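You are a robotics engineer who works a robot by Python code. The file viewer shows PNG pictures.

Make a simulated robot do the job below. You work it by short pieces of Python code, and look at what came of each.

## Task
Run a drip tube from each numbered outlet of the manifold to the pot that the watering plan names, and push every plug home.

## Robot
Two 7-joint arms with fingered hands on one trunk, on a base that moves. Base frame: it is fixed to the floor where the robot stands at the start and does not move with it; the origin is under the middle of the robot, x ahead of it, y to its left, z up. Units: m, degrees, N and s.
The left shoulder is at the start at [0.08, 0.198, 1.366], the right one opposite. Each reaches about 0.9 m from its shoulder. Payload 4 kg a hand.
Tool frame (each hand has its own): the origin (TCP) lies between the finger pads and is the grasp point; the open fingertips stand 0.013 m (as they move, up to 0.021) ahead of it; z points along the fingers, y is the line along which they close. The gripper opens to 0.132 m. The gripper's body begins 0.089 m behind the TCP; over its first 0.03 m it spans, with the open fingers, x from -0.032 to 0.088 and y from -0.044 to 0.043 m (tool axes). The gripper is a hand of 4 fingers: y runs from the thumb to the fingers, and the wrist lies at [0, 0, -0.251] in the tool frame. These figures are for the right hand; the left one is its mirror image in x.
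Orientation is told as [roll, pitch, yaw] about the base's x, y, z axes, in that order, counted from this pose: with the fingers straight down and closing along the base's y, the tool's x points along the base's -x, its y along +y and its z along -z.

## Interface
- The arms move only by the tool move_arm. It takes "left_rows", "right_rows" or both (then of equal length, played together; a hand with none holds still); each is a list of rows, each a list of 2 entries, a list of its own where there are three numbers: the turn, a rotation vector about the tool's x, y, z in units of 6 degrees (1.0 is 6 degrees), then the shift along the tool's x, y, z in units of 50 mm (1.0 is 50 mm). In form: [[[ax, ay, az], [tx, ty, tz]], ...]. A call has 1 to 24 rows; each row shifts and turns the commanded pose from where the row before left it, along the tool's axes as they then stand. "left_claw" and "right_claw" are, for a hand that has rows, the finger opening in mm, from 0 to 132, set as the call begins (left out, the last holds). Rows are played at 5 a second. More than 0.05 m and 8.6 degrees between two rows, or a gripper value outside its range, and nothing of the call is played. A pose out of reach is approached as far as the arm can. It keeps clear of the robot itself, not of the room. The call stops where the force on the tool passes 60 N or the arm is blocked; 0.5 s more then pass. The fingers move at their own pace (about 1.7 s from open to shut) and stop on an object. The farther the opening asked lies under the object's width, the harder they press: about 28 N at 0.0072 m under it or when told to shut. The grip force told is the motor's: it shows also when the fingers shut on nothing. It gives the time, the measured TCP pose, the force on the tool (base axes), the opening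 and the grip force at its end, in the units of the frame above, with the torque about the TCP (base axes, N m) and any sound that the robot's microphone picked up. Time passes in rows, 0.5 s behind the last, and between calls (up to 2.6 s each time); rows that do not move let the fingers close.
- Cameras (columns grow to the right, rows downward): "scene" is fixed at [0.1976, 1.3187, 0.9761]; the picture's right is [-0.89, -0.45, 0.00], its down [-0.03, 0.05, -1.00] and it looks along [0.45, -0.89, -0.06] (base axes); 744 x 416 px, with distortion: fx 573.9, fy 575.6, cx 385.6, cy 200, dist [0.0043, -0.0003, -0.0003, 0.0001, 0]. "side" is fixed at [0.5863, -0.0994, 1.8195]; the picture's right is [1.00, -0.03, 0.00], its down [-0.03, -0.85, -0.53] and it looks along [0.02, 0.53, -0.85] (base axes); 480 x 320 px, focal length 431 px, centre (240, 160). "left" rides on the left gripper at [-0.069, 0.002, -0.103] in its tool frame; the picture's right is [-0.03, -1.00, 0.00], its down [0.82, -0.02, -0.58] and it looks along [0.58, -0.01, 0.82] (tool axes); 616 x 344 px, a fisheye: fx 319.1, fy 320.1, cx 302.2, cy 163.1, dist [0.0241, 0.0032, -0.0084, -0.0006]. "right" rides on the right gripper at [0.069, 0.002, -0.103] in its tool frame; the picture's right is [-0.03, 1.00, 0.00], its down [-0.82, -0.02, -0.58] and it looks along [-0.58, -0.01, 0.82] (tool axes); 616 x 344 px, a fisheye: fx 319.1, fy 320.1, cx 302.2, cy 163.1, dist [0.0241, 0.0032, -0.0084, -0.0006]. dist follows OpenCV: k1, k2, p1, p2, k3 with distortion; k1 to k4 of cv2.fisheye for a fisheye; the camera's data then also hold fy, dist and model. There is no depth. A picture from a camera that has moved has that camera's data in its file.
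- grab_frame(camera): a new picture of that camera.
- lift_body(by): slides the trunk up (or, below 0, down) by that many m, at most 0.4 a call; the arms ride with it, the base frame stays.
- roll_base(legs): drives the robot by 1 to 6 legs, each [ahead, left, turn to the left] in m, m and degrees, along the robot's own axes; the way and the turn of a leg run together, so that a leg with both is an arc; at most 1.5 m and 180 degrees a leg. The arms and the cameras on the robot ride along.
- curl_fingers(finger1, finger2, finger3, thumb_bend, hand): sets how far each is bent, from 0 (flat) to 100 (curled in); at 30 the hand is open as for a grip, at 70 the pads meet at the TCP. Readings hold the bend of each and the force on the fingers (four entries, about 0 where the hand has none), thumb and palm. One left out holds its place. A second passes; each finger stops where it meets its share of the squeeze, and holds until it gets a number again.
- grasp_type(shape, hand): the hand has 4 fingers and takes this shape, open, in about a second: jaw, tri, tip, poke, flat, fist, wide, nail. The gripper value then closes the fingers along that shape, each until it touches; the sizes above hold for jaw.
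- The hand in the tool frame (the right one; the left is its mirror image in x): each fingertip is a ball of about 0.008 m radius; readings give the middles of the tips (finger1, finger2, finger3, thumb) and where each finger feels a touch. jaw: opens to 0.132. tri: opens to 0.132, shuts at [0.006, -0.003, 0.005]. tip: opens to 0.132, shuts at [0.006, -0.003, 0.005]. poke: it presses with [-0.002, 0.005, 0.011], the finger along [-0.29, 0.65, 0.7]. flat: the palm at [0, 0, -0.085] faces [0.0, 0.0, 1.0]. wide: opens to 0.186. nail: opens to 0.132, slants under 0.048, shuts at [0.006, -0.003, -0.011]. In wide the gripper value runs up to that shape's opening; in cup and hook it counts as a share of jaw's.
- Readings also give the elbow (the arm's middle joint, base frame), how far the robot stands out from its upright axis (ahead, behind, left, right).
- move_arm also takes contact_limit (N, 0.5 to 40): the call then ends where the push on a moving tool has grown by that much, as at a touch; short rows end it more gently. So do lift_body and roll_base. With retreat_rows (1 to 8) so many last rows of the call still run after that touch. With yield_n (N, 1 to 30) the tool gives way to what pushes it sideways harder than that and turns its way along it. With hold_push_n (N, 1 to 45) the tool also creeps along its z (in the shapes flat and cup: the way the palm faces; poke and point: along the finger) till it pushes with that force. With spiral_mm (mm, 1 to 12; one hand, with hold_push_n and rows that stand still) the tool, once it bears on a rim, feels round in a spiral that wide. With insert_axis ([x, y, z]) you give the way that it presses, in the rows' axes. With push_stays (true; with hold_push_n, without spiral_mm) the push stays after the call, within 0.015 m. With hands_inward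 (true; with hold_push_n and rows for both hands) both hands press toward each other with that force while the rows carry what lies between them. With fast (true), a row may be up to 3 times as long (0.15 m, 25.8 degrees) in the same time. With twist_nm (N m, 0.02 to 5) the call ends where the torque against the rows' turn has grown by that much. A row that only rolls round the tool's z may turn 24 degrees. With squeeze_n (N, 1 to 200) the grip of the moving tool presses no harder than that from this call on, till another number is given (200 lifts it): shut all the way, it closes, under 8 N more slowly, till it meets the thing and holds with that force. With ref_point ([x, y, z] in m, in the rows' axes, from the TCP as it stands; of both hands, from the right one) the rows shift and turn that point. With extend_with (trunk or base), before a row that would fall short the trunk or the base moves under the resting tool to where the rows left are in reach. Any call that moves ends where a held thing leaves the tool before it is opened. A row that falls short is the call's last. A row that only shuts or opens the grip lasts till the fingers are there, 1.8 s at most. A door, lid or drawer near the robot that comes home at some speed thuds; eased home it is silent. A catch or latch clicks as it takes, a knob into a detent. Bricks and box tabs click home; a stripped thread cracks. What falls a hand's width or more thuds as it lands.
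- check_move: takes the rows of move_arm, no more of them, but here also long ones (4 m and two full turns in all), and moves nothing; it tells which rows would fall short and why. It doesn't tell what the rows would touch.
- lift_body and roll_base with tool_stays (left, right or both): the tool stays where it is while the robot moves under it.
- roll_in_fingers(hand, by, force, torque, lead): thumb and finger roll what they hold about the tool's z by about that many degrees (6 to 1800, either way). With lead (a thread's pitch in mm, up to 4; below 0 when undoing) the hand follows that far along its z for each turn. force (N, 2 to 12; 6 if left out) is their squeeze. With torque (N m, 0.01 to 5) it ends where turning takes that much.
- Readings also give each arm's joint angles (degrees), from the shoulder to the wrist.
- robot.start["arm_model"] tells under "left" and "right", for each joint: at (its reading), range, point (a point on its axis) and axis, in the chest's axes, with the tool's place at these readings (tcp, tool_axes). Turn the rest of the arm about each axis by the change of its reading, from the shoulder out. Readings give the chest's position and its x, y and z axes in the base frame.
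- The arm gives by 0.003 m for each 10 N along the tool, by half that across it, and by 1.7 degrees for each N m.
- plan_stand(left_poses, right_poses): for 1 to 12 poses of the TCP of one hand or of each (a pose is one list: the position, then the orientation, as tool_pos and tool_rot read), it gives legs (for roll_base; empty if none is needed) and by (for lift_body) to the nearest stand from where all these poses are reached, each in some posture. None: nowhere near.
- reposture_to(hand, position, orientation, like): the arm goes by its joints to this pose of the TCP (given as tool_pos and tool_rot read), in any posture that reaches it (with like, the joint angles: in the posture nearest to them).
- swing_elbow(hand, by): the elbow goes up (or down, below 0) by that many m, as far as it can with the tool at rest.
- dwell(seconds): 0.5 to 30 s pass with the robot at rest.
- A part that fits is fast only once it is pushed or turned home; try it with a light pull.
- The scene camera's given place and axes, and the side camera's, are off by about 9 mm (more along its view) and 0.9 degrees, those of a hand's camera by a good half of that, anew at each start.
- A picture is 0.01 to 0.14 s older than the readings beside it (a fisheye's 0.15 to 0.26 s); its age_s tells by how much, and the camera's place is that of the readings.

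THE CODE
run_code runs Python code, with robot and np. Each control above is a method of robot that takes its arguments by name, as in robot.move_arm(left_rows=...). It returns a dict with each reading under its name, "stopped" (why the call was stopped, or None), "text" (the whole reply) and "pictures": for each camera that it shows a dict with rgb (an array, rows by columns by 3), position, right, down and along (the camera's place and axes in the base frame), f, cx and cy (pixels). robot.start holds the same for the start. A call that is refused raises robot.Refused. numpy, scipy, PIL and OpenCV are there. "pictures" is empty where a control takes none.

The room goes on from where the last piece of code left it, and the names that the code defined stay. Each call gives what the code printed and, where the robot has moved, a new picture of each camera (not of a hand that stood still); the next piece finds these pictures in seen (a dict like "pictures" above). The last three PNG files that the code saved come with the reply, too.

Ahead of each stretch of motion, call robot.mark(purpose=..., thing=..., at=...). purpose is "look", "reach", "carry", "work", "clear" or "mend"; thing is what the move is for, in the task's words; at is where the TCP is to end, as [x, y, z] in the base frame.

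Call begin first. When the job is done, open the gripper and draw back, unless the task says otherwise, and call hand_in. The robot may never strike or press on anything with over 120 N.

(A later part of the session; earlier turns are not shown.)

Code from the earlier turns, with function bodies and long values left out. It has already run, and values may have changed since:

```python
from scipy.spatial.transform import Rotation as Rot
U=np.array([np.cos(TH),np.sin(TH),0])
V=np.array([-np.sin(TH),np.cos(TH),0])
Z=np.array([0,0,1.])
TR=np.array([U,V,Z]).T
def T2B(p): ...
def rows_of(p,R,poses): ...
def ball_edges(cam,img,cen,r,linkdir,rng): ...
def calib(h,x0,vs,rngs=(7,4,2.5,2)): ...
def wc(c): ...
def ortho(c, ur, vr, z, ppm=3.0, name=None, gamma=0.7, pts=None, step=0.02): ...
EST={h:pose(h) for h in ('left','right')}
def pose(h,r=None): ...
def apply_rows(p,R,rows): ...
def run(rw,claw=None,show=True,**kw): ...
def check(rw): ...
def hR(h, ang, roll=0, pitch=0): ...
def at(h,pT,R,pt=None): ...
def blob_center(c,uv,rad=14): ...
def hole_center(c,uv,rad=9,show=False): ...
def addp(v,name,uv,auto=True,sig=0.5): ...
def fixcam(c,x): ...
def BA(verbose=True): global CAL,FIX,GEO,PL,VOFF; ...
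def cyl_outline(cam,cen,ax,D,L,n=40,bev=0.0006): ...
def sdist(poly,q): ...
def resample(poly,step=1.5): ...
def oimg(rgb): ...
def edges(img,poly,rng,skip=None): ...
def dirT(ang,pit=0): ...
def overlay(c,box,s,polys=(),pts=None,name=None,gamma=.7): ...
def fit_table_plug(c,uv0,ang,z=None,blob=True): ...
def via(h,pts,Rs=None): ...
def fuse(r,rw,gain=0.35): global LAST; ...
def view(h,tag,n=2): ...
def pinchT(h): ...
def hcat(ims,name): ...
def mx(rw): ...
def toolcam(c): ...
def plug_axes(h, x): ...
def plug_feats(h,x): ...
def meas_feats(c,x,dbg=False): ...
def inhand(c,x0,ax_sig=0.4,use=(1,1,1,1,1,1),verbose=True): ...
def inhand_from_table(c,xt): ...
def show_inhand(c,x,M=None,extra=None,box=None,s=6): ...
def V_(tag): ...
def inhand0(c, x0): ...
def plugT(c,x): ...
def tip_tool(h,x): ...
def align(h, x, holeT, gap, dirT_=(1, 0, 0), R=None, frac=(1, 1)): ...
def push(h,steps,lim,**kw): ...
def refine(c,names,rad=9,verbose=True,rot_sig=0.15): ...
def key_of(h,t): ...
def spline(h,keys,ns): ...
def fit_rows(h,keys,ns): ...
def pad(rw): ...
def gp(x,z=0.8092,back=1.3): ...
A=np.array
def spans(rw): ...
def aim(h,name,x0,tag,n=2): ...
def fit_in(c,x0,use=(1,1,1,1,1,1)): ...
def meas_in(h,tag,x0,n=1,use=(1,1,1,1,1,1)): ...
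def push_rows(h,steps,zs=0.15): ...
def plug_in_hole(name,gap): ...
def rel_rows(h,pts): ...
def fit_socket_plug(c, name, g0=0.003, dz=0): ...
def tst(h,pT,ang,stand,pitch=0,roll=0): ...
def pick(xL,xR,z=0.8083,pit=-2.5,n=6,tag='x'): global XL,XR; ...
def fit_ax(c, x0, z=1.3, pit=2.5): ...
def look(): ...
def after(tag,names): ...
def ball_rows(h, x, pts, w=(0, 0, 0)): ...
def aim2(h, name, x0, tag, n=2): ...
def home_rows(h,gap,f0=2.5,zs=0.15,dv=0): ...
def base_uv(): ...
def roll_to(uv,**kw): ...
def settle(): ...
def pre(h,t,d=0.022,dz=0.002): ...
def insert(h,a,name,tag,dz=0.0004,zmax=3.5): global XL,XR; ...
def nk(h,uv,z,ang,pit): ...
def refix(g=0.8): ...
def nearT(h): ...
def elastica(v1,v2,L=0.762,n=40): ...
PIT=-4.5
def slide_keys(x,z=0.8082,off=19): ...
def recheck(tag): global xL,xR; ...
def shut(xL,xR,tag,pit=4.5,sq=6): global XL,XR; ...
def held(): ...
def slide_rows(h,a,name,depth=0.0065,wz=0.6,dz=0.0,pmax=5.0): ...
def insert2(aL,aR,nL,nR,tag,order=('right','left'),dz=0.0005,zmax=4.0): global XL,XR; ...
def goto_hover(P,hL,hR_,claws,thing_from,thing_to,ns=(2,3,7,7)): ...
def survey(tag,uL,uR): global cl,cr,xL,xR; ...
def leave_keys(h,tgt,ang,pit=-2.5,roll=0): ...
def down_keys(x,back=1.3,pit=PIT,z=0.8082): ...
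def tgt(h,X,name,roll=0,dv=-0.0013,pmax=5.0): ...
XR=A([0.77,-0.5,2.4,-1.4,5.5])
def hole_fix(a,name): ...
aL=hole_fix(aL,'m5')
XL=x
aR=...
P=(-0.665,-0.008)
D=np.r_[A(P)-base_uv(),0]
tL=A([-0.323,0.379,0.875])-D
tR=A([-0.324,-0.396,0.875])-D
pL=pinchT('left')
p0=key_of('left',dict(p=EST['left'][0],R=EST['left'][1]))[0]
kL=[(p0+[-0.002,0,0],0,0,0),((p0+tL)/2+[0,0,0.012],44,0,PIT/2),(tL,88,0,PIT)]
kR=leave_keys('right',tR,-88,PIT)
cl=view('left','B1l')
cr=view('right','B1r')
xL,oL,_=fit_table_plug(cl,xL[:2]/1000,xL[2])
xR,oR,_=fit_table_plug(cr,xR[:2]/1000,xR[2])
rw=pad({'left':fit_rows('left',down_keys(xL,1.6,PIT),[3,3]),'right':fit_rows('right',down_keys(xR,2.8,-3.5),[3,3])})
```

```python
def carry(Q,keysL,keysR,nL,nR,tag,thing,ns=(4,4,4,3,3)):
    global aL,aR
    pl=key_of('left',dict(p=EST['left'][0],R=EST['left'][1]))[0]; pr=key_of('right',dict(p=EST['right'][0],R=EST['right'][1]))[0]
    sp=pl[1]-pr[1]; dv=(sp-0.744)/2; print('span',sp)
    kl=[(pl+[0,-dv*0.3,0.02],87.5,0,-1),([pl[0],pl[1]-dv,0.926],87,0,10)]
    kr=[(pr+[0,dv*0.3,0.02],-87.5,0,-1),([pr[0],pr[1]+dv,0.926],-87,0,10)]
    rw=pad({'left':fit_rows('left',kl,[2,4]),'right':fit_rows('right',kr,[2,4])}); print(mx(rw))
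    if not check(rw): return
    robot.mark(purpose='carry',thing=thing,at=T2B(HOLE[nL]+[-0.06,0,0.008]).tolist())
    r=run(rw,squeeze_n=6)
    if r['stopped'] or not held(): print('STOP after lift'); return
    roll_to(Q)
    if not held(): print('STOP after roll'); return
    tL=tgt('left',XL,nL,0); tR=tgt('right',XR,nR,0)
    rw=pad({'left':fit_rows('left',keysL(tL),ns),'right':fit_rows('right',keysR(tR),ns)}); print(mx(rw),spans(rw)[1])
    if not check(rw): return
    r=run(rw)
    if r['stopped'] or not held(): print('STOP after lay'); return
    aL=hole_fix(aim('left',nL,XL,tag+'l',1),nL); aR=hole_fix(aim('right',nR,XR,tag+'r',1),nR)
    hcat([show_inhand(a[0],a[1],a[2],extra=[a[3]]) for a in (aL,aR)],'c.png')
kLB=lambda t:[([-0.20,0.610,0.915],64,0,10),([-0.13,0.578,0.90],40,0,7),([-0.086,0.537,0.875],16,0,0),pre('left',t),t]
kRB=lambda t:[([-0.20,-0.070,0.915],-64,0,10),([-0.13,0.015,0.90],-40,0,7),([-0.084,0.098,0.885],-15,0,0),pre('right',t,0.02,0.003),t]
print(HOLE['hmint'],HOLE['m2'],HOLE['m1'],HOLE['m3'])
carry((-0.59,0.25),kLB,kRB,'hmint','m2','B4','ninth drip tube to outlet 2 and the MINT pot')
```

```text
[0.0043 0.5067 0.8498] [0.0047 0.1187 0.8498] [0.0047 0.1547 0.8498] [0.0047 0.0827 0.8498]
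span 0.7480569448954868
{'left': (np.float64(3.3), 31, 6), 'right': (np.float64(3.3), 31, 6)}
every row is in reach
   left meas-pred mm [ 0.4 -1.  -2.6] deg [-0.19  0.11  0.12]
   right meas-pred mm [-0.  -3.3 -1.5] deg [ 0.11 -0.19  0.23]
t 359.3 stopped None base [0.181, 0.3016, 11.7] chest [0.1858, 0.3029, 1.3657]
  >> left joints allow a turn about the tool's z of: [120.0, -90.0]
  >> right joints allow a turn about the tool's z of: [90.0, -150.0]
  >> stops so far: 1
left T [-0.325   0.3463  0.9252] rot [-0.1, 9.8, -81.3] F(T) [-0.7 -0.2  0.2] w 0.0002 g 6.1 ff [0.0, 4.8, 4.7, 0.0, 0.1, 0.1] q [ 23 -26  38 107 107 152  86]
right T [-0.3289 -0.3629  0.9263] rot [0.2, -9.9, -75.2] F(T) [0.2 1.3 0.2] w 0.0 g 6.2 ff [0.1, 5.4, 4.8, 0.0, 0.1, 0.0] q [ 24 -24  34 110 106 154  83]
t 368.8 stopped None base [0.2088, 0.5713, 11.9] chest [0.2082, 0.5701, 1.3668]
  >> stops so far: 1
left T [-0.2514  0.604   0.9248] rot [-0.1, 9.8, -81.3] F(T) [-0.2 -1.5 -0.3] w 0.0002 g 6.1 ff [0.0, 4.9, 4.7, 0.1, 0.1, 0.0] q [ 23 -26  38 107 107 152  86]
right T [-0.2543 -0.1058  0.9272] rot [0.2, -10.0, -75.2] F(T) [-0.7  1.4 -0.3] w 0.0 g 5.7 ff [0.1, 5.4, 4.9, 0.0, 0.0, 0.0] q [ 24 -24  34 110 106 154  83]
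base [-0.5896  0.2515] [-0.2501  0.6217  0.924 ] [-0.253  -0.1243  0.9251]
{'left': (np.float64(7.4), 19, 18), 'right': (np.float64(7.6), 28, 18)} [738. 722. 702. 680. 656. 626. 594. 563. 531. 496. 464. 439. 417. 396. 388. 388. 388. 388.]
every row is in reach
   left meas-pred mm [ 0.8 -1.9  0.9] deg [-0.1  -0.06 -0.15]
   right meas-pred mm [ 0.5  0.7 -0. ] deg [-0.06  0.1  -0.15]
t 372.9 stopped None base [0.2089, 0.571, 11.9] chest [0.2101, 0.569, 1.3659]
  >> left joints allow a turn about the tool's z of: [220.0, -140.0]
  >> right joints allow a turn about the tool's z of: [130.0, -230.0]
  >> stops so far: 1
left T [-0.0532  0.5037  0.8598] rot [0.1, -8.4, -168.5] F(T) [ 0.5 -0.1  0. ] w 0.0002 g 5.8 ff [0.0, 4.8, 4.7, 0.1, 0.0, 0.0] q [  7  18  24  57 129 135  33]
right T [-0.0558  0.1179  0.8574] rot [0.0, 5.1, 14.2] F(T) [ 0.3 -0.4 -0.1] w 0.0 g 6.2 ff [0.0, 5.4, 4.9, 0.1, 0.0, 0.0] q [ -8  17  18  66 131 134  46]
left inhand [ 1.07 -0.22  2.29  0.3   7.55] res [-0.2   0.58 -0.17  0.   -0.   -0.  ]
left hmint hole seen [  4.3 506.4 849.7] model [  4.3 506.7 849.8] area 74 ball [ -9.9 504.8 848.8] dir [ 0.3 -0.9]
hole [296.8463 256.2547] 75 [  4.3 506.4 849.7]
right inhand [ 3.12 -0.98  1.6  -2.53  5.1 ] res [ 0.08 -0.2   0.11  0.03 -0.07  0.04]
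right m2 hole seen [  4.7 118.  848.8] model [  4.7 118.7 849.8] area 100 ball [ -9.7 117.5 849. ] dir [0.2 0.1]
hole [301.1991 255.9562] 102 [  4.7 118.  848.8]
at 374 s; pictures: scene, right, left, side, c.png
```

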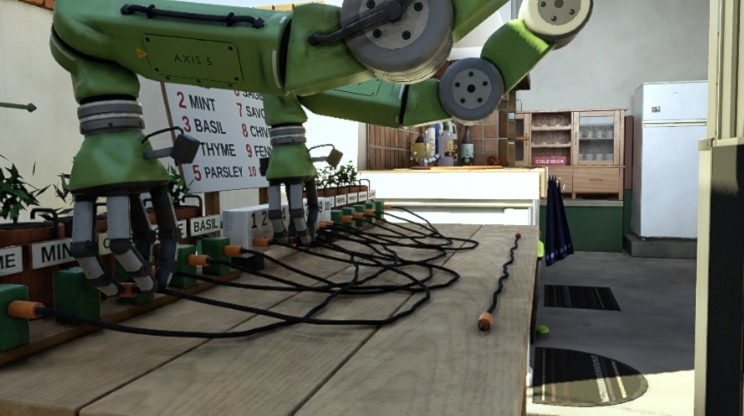

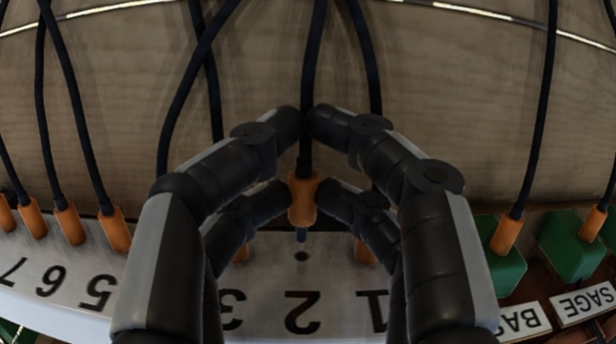

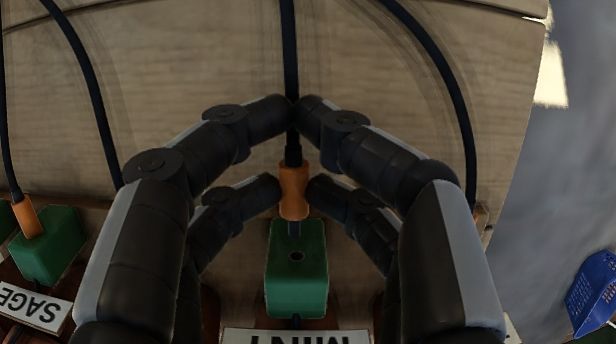

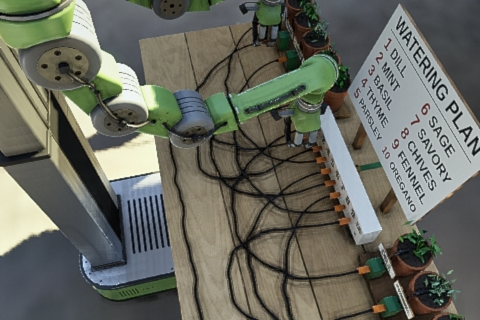

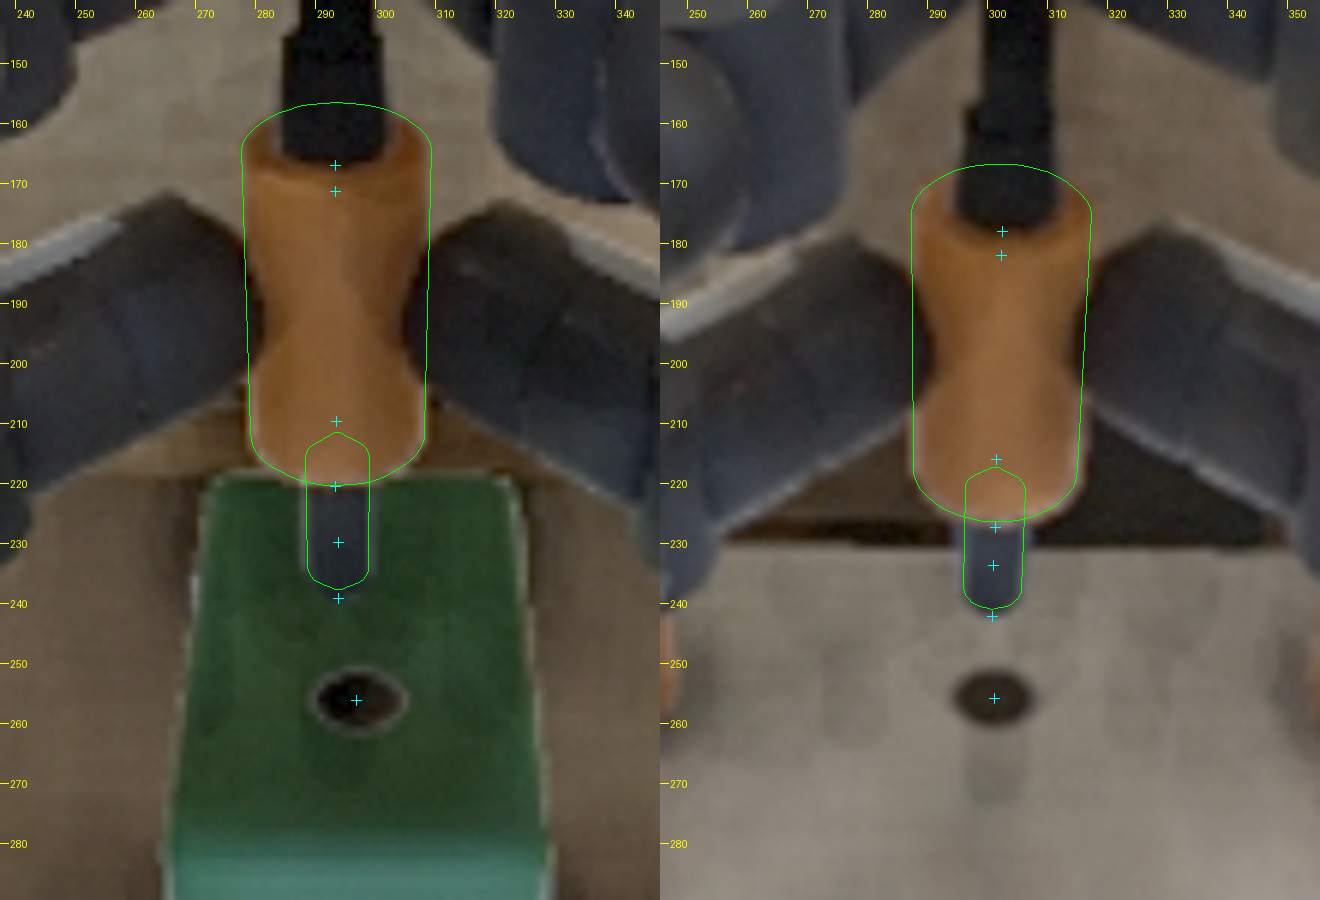

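```python
YAW=dict(left=0,right=-1.3)
def slide_rows(h,a,name,depth=0.0065,wz=0.6,dz=0.0,pmax=5.0):
    c,x,M,hc,Hs,tip,d=a; Hm=HOLE[name]
    p,R=EST[h]; t,dl=tip_tool(h,x)
    keep=max(0,x[4]-pmax) if name[0]=='m' else 0     # don't lean the knuckles into the manifold
    w=np.cross(R@dl,TR@dirT(YAW[h],keep))*0.8
    H=A([Hm[0],Hs[1],wz*Hs[2]+(1-wz)*Hm[2]+dz]); D=H+[depth,0,0]-tip
    print(h,'du,dv,dz',np.round(D*1000,1),'turn',np.round(np.degrees(w@TR),1))
    fr=[(0.18,.5),(0.36,.9),(0.51,1),(0.64,1),(0.76,1),(0.88,1),(1,1)]; out=[]
    for f,b in fr:
        Rk=Rot.from_rotvec(w*b).as_matrix()@R
        out.append((p+R@t+U*D[0]*f+(V*D[1]+Z*D[2])*b-Rk@t,Rk))
    return rows_of(p,R,out)
robot.mark(purpose='work',thing='plugs into the MINT pot and outlet 2',at=T2B([-0.027,0.505,0.859]).tolist())
print(insert2(aL,aR,'hmint','m2','B5',('left','right'),dz=0.0004))
```

```text
left du,dv,dz [21.3  1.6  1.3] turn [-0.  -0.7 -0.2]
right du,dv,dz [21.4  0.4  0.6] turn [ 0.  -0.  -1.2]
   left meas-pred mm [-0.5 -0.8  0.1] deg [ 0.23 -0.03  0.11]
   right meas-pred mm [ 0.5 -0.3 -0.8] deg [ 0.06 -0.01  0.18]
t 375.7 stopped None base [0.2088, 0.571, 11.9] chest [0.2082, 0.5702, 1.3657]
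  >> left joints allow a turn about the tool's z of: [220.0, -140.0]
  >> right joints allow a turn about the tool's z of: [120.0, -230.0]
  >> stops so far: 1
left T [-0.0331  0.5059  0.8601] rot [-0.2, -7.7, -168.5] F(T) [-3.4 -0.4  1.4] w 0.0002 g 5.8 ff [0.1, 5.0, 5.0, 0.0, 0.0, 0.1] q [  6  23  20  53 132 131  36]
right T [-0.0344  0.1185  0.8572] rot [0.1, 5.0, 13.3] F(T) [-2.3 -0.   0.3] w 0.0 g 5.6 ff [0.0, 5.4, 5.4, 0.1, 0.1, 0.0] q [ -8  22  15  61 134 130  49]
left inhand [ 1.07 -0.28  2.72  0.45  7.8 ] res [ 0. -0.  0.  0. -0.  0.]
left ball [0.0108 0.5057 0.8499] gap 6.5
right inhand [ 3.11 -0.97  1.7  -3.3   7.17] res [ 0.02 -0.02  0.   -0.    0.    0.  ]
right ball [0.0118 0.1176 0.8502] gap 5.9
   left meas-pred mm [ 1.  -0.2  0.3] deg [ 0.23 -0.33  0.11]
t 377.7 stopped None base [0.209, 0.5711, 11.8] chest [0.2102, 0.5703, 1.3664]
  >> left joints allow a turn about the tool's z of: [220.0, -130.0]
  >> heard: snap
  >> stops so far: 1
left T [-0.0261  0.5064  0.8609] rot [-0.2, -7.4, -168.5] F(T) [2.9 0.6 0.6] w 0.0002 g 19.9 ff [0.1, 16.6, 16.9, 0.0, 0.0, 0.1] q [  6  25  19  52 132 129  37]
left inhand [ 1.08 -0.57  2.85  0.11  6.11] res [-0.02  0.01  0.   -0.    0.   -0.  ]
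left ball [0.0178 0.5058 0.8501]
   right meas-pred mm [ 0.8 -0.8  0. ] deg [-0.05 -0.31  0.12]
t 379.7 stopped None base [0.209, 0.571, 11.9] chest [0.2109, 0.5683, 1.3646]
  >> right joints allow a turn about the tool's z of: [120.0, -230.0]
  >> heard: snap
  >> stops so far: 1
right T [-0.0286  0.118   0.8583] rot [0.0, 4.7, 13.3] F(T) [ 1.2 -2.4 -0.2] w 0.0 g 19.8 ff [0.1, 16.5, 17.8, 0.0, 0.1, 0.0] q [ -8  23  15  61 134 129  49]
right inhand [ 3.13 -1.25  3.12 -2.25  2.1 ] res [-0.03  0.03  0.    0.   -0.   -0.  ]
right ball [0.0178 0.1171 0.8473]
True
at 380 s; pictures: scene, right, left, side
```

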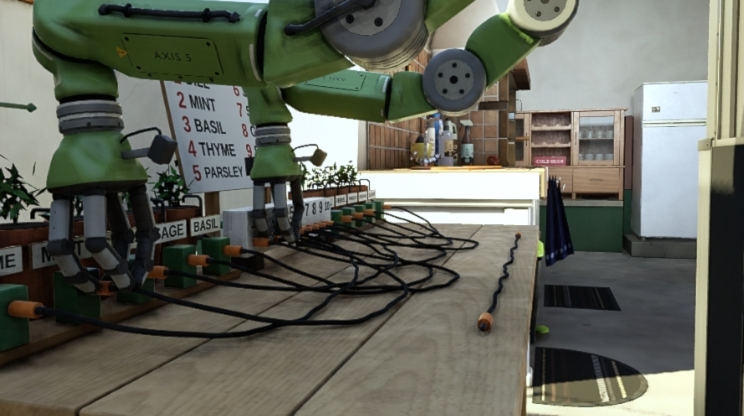

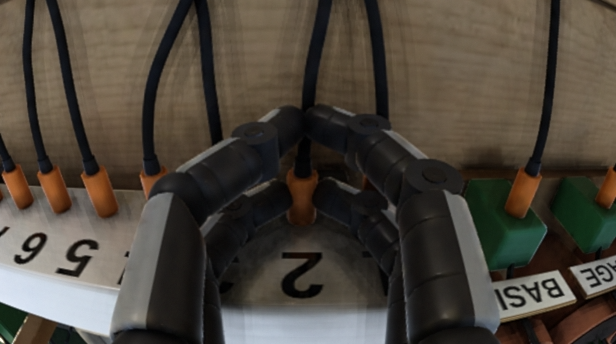

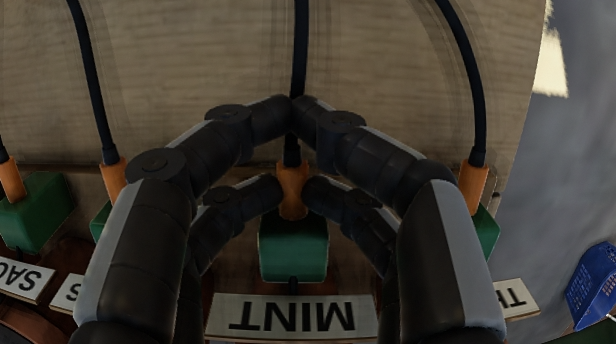

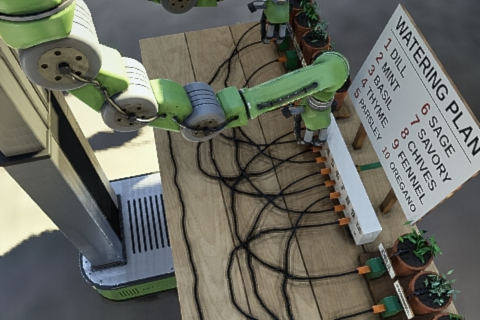

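```python
ok=goto_hover((-0.722,0.008),([-0.391,0.396,0.875],90,PIT),([-0.391,-0.379,0.875],-90,PIT),dict(left=19,right=16.5),'plugs in the MINT pot and outlet 2','last drip tube (for 10 OREGANO)')
if ok: survey('A0',(-0.391,0.386,90),(-0.391,-0.369,-90))
```

```text
{'left': (np.float64(7.9), 23, 20), 'right': (np.float64(7.9), 30, 20)} [-0.1347 -0.2412  0.    ]
every row is in reach
   left meas-pred mm [ 0.4 -1.2 -0.8] deg [ 0.3  -0.1   0.21]
   right meas-pred mm [ 0.2 -0.2 -1.8] deg [0.2 0.  0.2]
t 384.8 stopped None base [0.2089, 0.571, 11.9] chest [0.2071, 0.5684, 1.3769]
  >> left joints allow a turn about the tool's z of: [220.0, -100.0]
  >> right joints allow a turn about the tool's z of: [100.0, -230.0]
  >> stops so far: 1
left T [-0.2559  0.6184  0.8806] rot [0.1, -4.2, -78.2] F(T) [-0.4  0.8  0.4] w 0.0195 g 0.0 ff [0.1, 0.0, 0.0, 0.0, 0.0, 0.0] q [ 37 -16  25 102 122 150  83]
right T [-0.2561 -0.1205  0.8796] rot [0.0, 4.7, -78.2] F(T) [-0.4 -1.1 -0.7] w 0.0172 g 0.2 ff [0.0, 0.0, 0.0, 0.0, 0.1, 0.0] q [ 37 -16  28  99 123 149  83]
t 386.9 stopped None base [0.1237, 0.3095, 11.5] chest [0.1278, 0.315, 1.3759]
  >> stops so far: 1
left T [-0.3829  0.383   0.8793] rot [-0.1, -4.7, -78.4] F(T) [ 1.1 -0.   0.4] w 0.0195 g 0.1 ff [0.0, 0.1, 0.0, 0.0, 0.1, 0.1] q [ 37 -16  26 101 122 151  83]
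right T [-0.3871 -0.3545  0.8814] rot [-0.1, 4.5, -78.4] F(T) [ 0.8 -0.3 -0.3] w 0.0172 g 0.0 ff [0.0, 0.1, 0.0, 0.1, 0.1, 0.0] q [ 37 -16  28  99 123 149  83]
base [-0.7196  0.0178] [-0.3832  0.4003  0.8733] [-0.3869 -0.3727  0.8749]
[-388.3452  384.209    90.0317] [-390.0904 -367.6439  -90.3397]
at 387 s; pictures: scene, right, left, side, a.png, b.png
```

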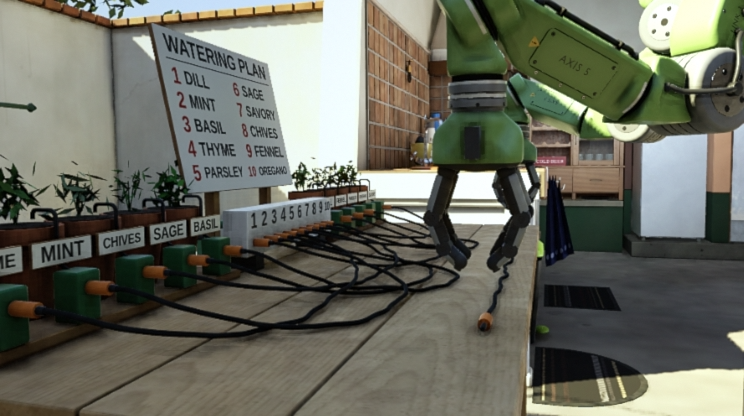

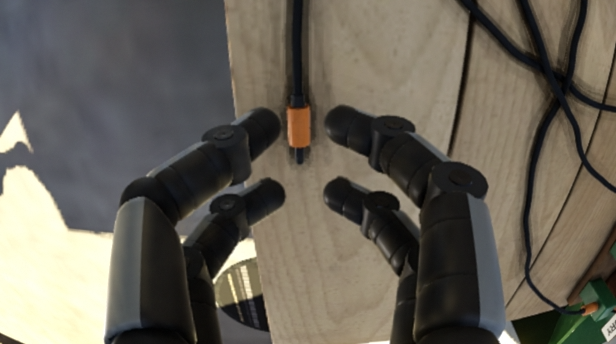

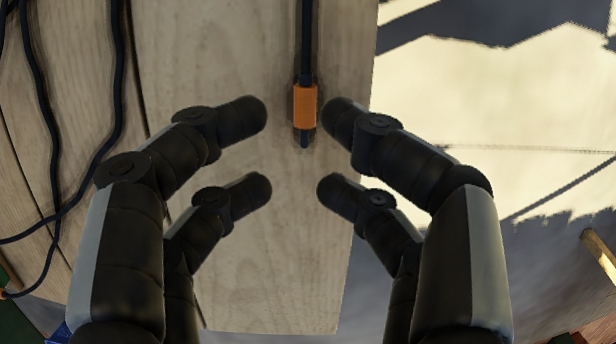

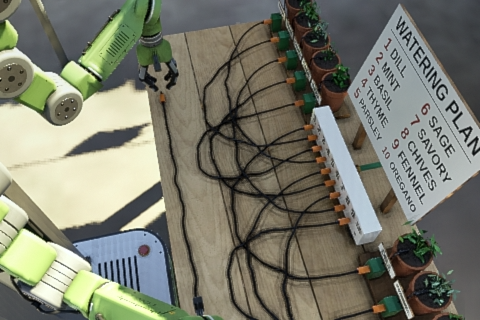

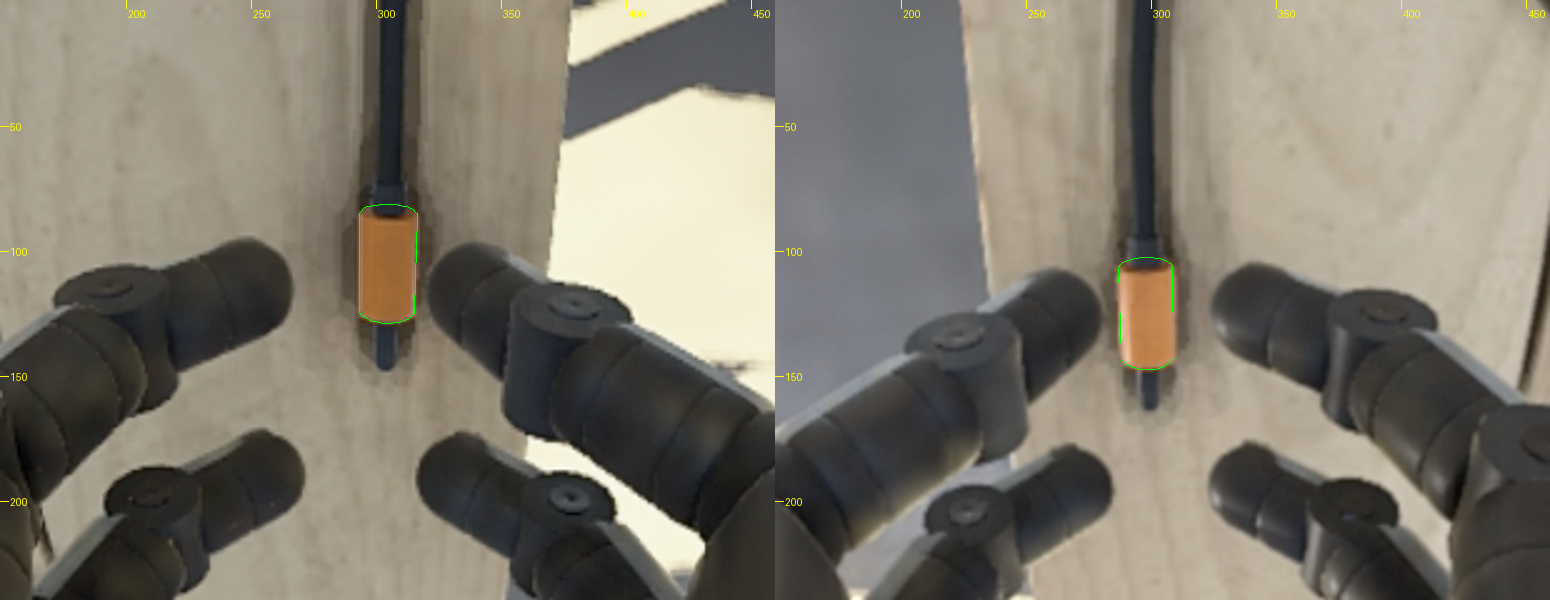

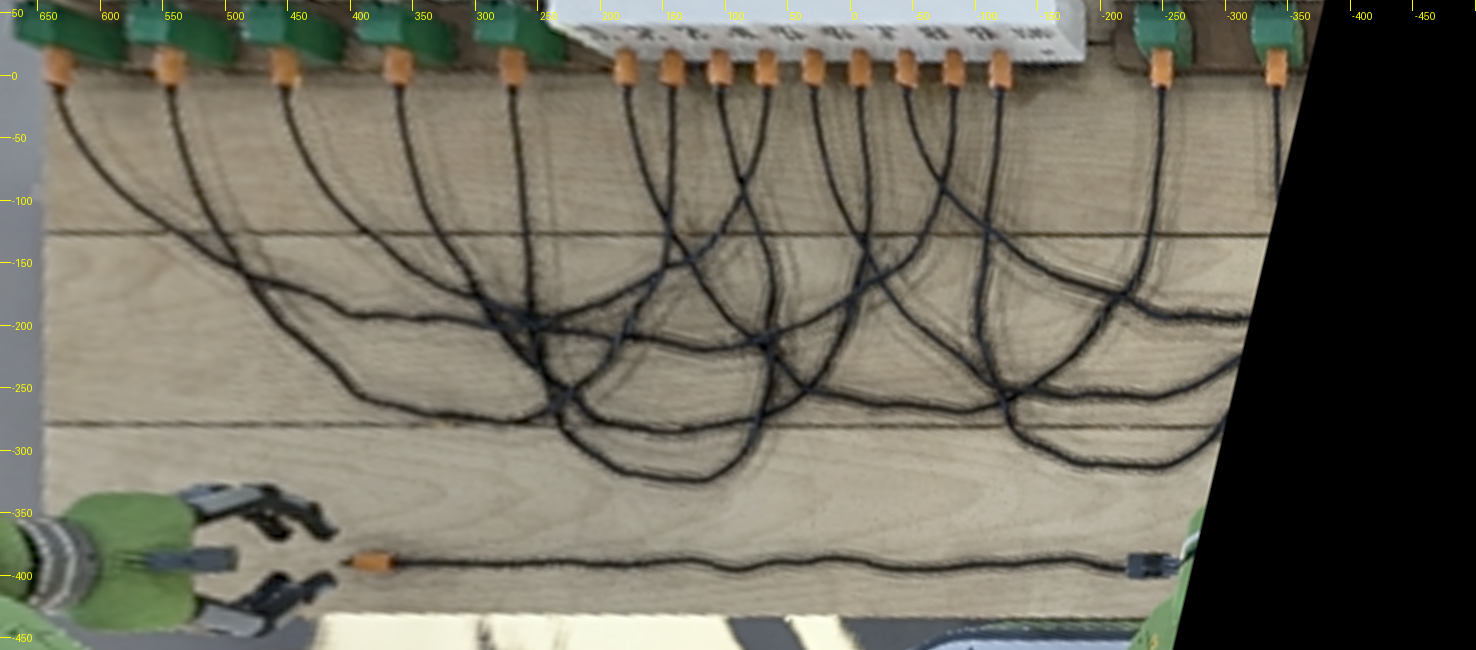

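```python
rw=pad({'left':fit_rows('left',down_keys(xL,2.8,-3.5,0.8084),[3,3]),'right':fit_rows('right',down_keys(xR,1.0,PIT,0.8086),[3,3])}); print(mx(rw))
robot.mark(purpose='reach',thing='plugs of the last drip tube',at=T2B(gp(xL)+[0,-0.018,0.007]).tolist())
r=run(rw,claw=dict(left=19,right=19),contact_limit=9)
recheck('A2')
```

```text
{'left': (np.float64(0.5), 24, 6), 'right': (np.float64(0.2), 23, 6)}
   left meas-pred mm [-2.9 -2.1  3.4] deg [0.1  0.1  0.06]
   right meas-pred mm [-1.1 -3.4  1.3] deg [-0.1   0.1  -0.05]
t 390.7 stopped None base [0.1235, 0.3091, 11.5] chest [0.1272, 0.3103, 1.3765]
  >> left joints allow a turn about the tool's z of: [280.0, -70.0]
  >> right joints allow a turn about the tool's z of: [70.0, -270.0]
  >> stops so far: 1
left T [-0.3913  0.3617  0.8179] rot [-0.1, -3.4, -78.3] F(T) [-0.1 -0.7 -0.6] w 0.0195 g 0.1 ff [0.1, 0.0, 0.0, 0.0, 0.1, 0.1] q [ 34 -14  13 102 136 129 100]
right T [-0.3911 -0.3525  0.8163] rot [-0.1, 4.4, -78.8] F(T) [-0.6  1.9  5. ] w 0.0194 g 0.0 ff [0.0, 0.9, 2.8, 0.0, 0.0, 0.1] q [ 36 -13  16  97 137 129  98]
[-391.7435  383.5059   90.1489] [-392.1889 -371.291   -90.9264]
[4.5 0.4 4.6 0.1 3.4] [ 1.5 -1.   2.8 -0.5  4.4]
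at 391 s; pictures: scene, right, left, side
```

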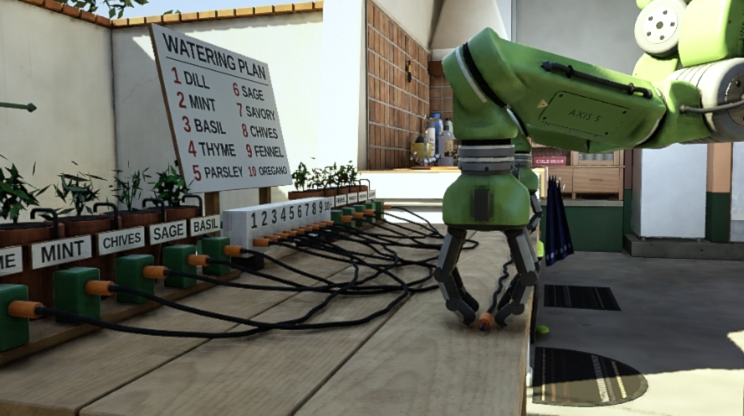

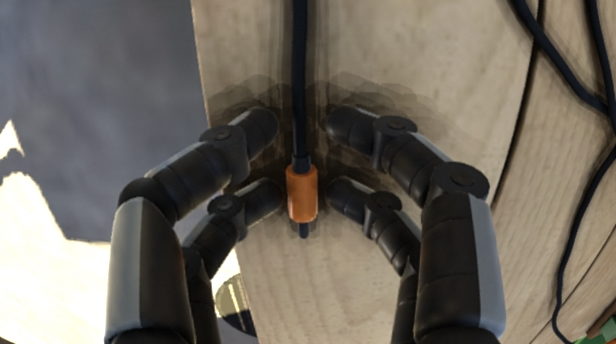

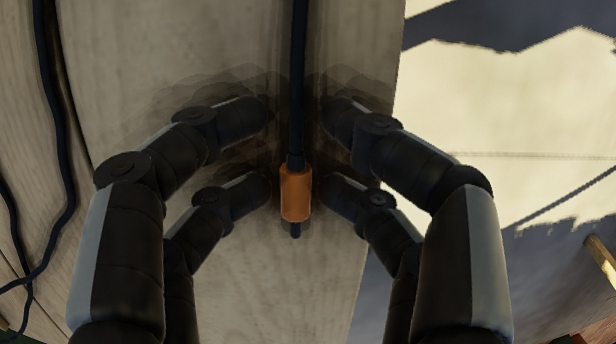

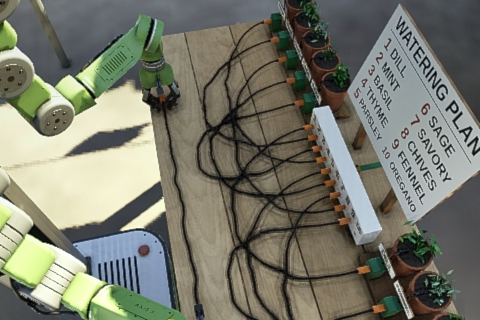

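```python
refix()
r=run({'left':rel_rows('left',[(0,0.9,-1.8),(0,1.4,-3.0)])},contact_limit=7)
recheck('A3')
zl=inhand_from_table(view('left','A3x',1),xL)
if zl[2]<2.8 or r['left_contact_force'][2]>2:
    r=shut(xL,xR,'A4'); print(XL,XR,held())
```

```text
left meas-pred mm [ 2.  -0.8  0.5] deg [ 0.   -0.2  -0.09]
t 391.4 stopped None base [0.1236, 0.3091, 11.5] chest [0.1251, 0.3101, 1.3771]
  >> left joints allow a turn about the tool's z of: [280.0, -70.0]
  >> stops so far: 1
left T [-0.3893  0.3623  0.8154] rot [0.1, -3.4, -78.4] F(T) [-0.7 -0.2  3.2] w 0.0197 g 0.0 ff [0.1, 2.0, 1.3, 0.1, 0.1, 0.0] q [ 34 -13  13 101 137 129 101]
[-390.5944  383.2179   89.5669] [-392.3249 -371.2124  -90.6383]
[ 3.4  1.3  2.1 -0.4  3.4] [ 1.2 -1.4  3.  -0.2  4.5]
   left meas-pred mm [ 2.  -0.6  0.4] deg [ 0.2  -0.1   0.01]
   right meas-pred mm [-0.  -1.2 -0.1] deg [ 0.   -0.   -0.06]
t 393.2 stopped None base [0.1236, 0.3091, 11.5] chest [0.1254, 0.3102, 1.377]
  >> left joints allow a turn about the tool's z of: [280.0, -70.0]
  >> right joints allow a turn about the tool's z of: [70.0, -270.0]
  >> stops so far: 1
left T [-0.3893  0.3625  0.8153] rot [0.0, -3.2, -78.3] F(T) [-0.3  0.8  3.4] w 0.0 g 6.3 ff [0.2, 6.8, 6.8, 0.1, 0.1, 0.0] q [ 34 -13  13 101 137 128 101]
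right T [-0.3909 -0.353   0.8159] rot [0.0, 4.5, -78.8] F(T) [ 1.2 -0.7  3.1] w 0.0 g 6.4 ff [0.0, 7.4, 5.8, 0.0, 0.1, 0.0] q [ 37 -13  16  97 137 129  98]
left inhand [3.24 0.37 2.5  0.38 6.16] res [-0.14  0.42 -0.18  0.02 -0.06  0.03]
left on table [2.37 0.39 1.44 0.33 5.55]
left [[-0.0176, 0.0082, 0.0071], [0.0182, 0.012, 0.0048], [0.018, -0.0133, 0.0052], [-0.0181, -0.0072, 0.0073]]
right inhand [ 0.8  -0.34  2.31 -0.68 12.71] res [ 0.07 -0.07  0.01 -0.11  0.46 -0.2 ]
right on table [-0.02 -0.34  1.38 -0.65 12.01]
right [[0.0182, 0.0065, 0.0077], [-0.017, 0.0132, 0.0051], [-0.0183, -0.0127, 0.005], [0.0184, -0.0072, 0.007]]
[2.3678 0.3922 1.438  0.3333 5.55  ] [-0.0216 -0.341   1.382  -0.6547 12.0094] True
at 393 s; pictures: scene, right, left, side, c.png
```

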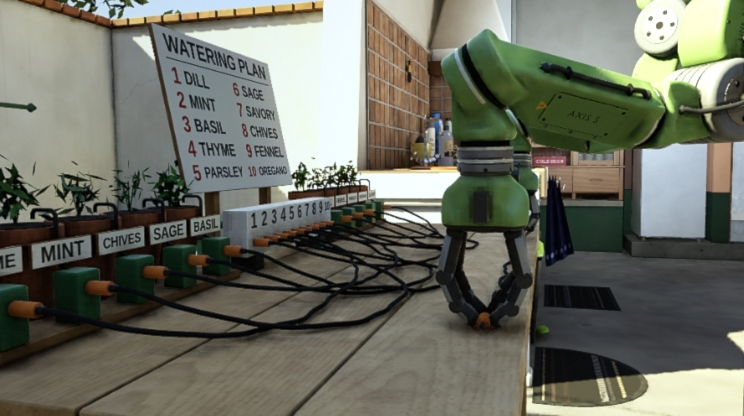

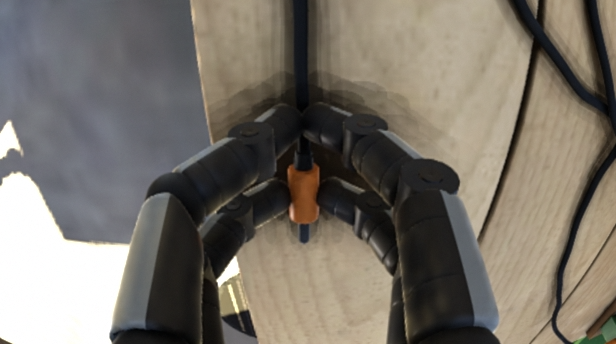

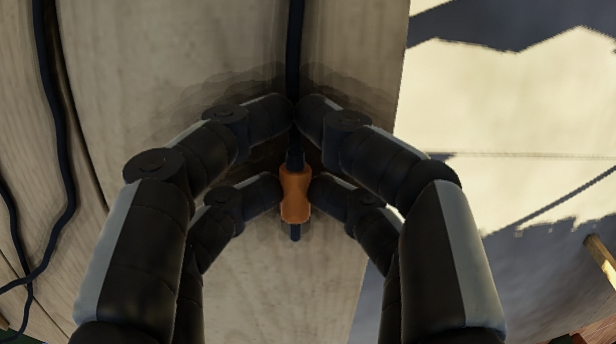

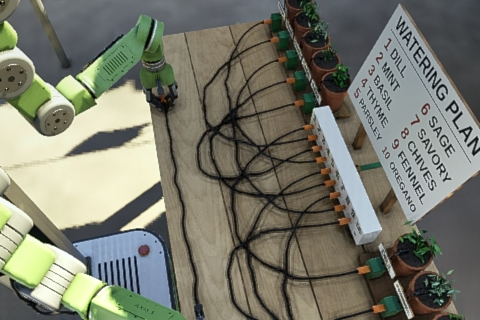

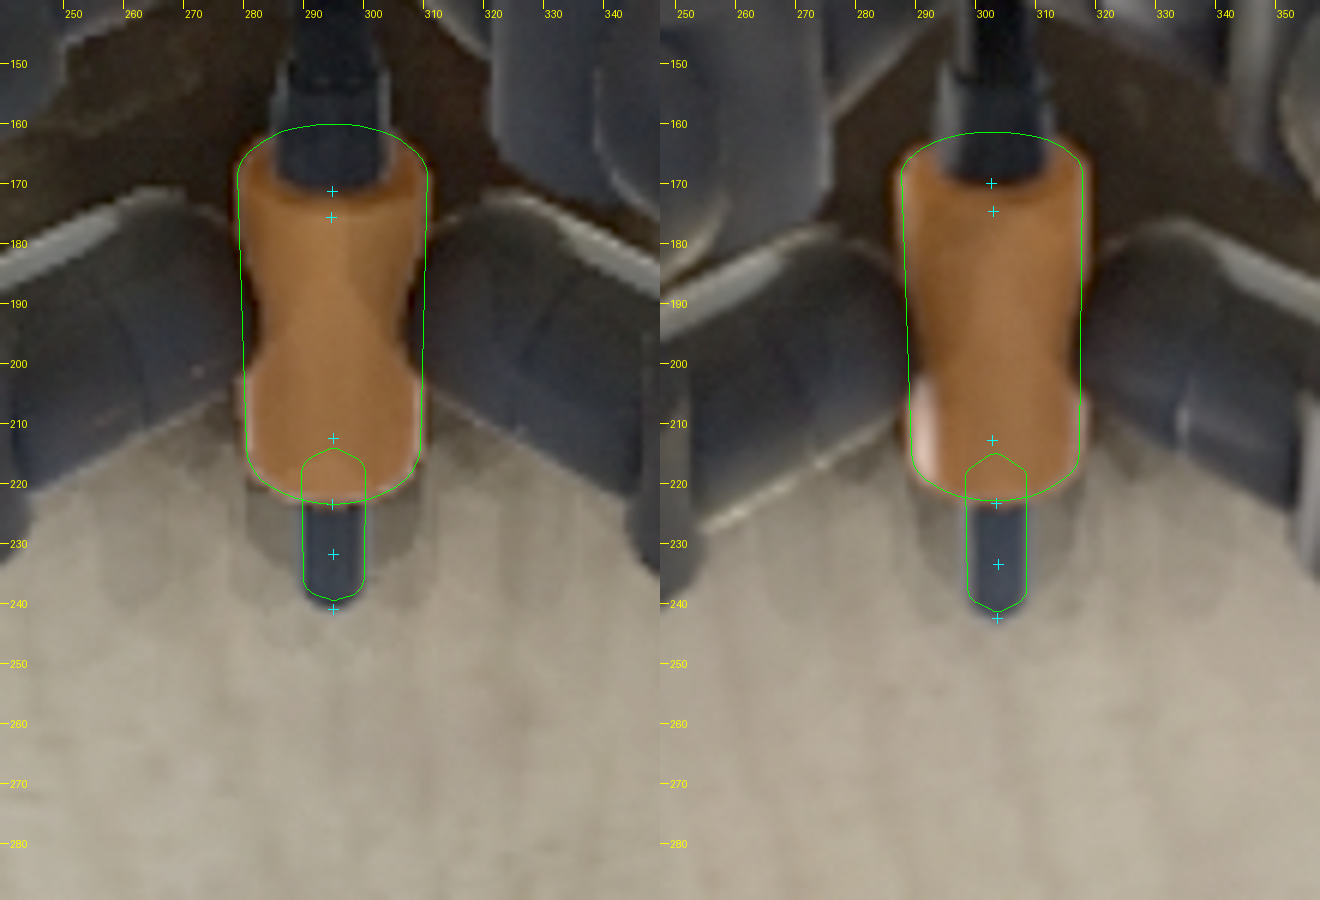

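```python
XL=A([2.9,0.38,2.2,0.35,5.5]); XR=A([0.5,-0.34,2.2,-0.65,10.0])
print(HOLE['m10'],HOLE['horegano'])
kLA=lambda t:[([-0.20,0.068,0.915],64,0,10),([-0.13,-0.045,0.90],40,0,7),([-0.084,-0.143,0.885],15,0,0),pre('left',t,0.02,0.003),t]
kRA=lambda t:[([-0.20,-0.606,0.915],-64,0,10),([-0.13,-0.588,0.90],-40,0,7),([-0.086,-0.552,0.875],-16,0,0),pre('right',t),t]
carry((-0.595,-0.235),kLA,kRA,'m10','horegano','A5','last drip tube to outlet 10 and the OREGANO pot')
```

```text
[ 0.0047 -0.1692  0.8498] [ 0.0045 -0.5211  0.8498]
span 0.7500768661226904
{'left': (np.float64(3.3), 30, 6), 'right': (np.float64(3.3), 30, 6)}
every row is in reach
   left meas-pred mm [ 1.7 -3.1 -0.2] deg [-0.13 -0.49 -0.09]
   right meas-pred mm [ 0.6 -1.8 -2.8] deg [ 0.29  0.11 -0.02]
t 395.4 stopped None base [0.1236, 0.3091, 11.5] chest [0.1272, 0.3098, 1.3694]
  >> left joints allow a turn about the tool's z of: [130.0, -90.0]
  >> right joints allow a turn about the tool's z of: [100.0, -140.0]
  >> stops so far: 1
left T [-0.3906  0.356   0.9276] rot [0.5, 9.9, -81.4] F(T) [ 0.7 -0.5  0.4] w 0.0 g 5.8 ff [0.1, 5.5, 5.6, 0.0, 0.1, 0.1] q [ 23 -25  32 113 106 153  85]
right T [-0.3913 -0.3496  0.925 ] rot [-0.1, -9.7, -75.4] F(T) [-0.2  0.7  0.4] w 0.0 g 6.4 ff [0.0, 5.3, 5.2, 0.0, 0.0, 0.1] q [ 26 -24  34 110 108 151  84]
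t 397.9 stopped None base [0.2954, 0.0945, 11.4] chest [0.3013, 0.0918, 1.3692]
  >> stops so far: 1
left T [-0.2644  0.111   0.9273] rot [0.1, 10.2, -81.4] F(T) [-1.5 -1.2  0.1] w 0.0 g 5.8 ff [0.0, 5.4, 5.6, 0.0, 0.0, 0.0] q [ 23 -25  32 113 106 153  85]
right T [-0.2627 -0.5969  0.9243] rot [0.0, -9.7, -75.4] F(T) [-0.7  0.6 -0.8] w 0.0 g 5.9 ff [0.0, 5.3, 5.2, 0.0, 0.0, 0.1] q [ 26 -24  34 110 108 151  84]
base [-0.5946 -0.2358] [-0.2637  0.13    0.9262] [-0.263  -0.6157  0.9227]
{'left': (np.float64(6.8), 34, 18), 'right': (np.float64(8.0), 18, 18)} [737. 720. 698. 674. 647. 613. 577. 543. 508. 471. 437. 409. 384. 361. 351. 351. 351. 351.]
every row is in reach
   left meas-pred mm [ 0.2  0.3 -0.5] deg [ 0.11  0.01 -0.06]
   right meas-pred mm [-0.8  1.1 -0.9] deg [ 0.05 -0.25 -0.35]
t 402.1 stopped None base [0.2954, 0.0946, 11.4] chest [0.3037, 0.0936, 1.3696]
  >> left joints allow a turn about the tool's z of: [240.0, -110.0]
  >> right joints allow a turn about the tool's z of: [140.0, -210.0]
  >> stops so far: 1
left T [-0.0558 -0.1705  0.8581] rot [-0.1, -5.0, -168.8] F(T) [-0.9 -0.4 -0.1] w 0.0 g 6.4 ff [0.1, 5.4, 5.6, 0.0, 0.0, 0.0] q [-16  22  13  64 134 130  58]
right T [-0.0538 -0.5212  0.8592] rot [0.1, 9.7, 11.9] F(T) [-0.  -0.6  0.4] w 0.0 g 6.3 ff [0.1, 5.3, 5.0, 0.0, 0.1, 0.1] q [ 10  23  19  54 129 134  30]
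left inhand [2.96 0.43 3.03 0.38 5.8 ] res [-0.12  0.27 -0.12  0.   -0.   -0.  ]
left m10 hole seen [   4.7 -169.8  849.3] model [   4.7 -169.2  849.8] area 106 ball [  -9.7 -170.3  848.9] dir [0.  0.8]
hole [296.3209 254.8747] 110 [   4.7 -169.8  849.3]
right inhand [ 0.42 -0.26  2.15 -0.84 10.16] res [ 0.17 -0.39  0.14 -0.06  0.19 -0.11]
right horegano hole seen [   4.5 -523.   848.1] model [   4.5 -521.1  849.8] area 61 ball [ -10.4 -522.2  849.7] dir [-0.3  0.3]
hole [302.6153 255.5261] 64 [   4.5 -522.9  848.1]
at 403 s; pictures: scene, right, left, side, c.png
```

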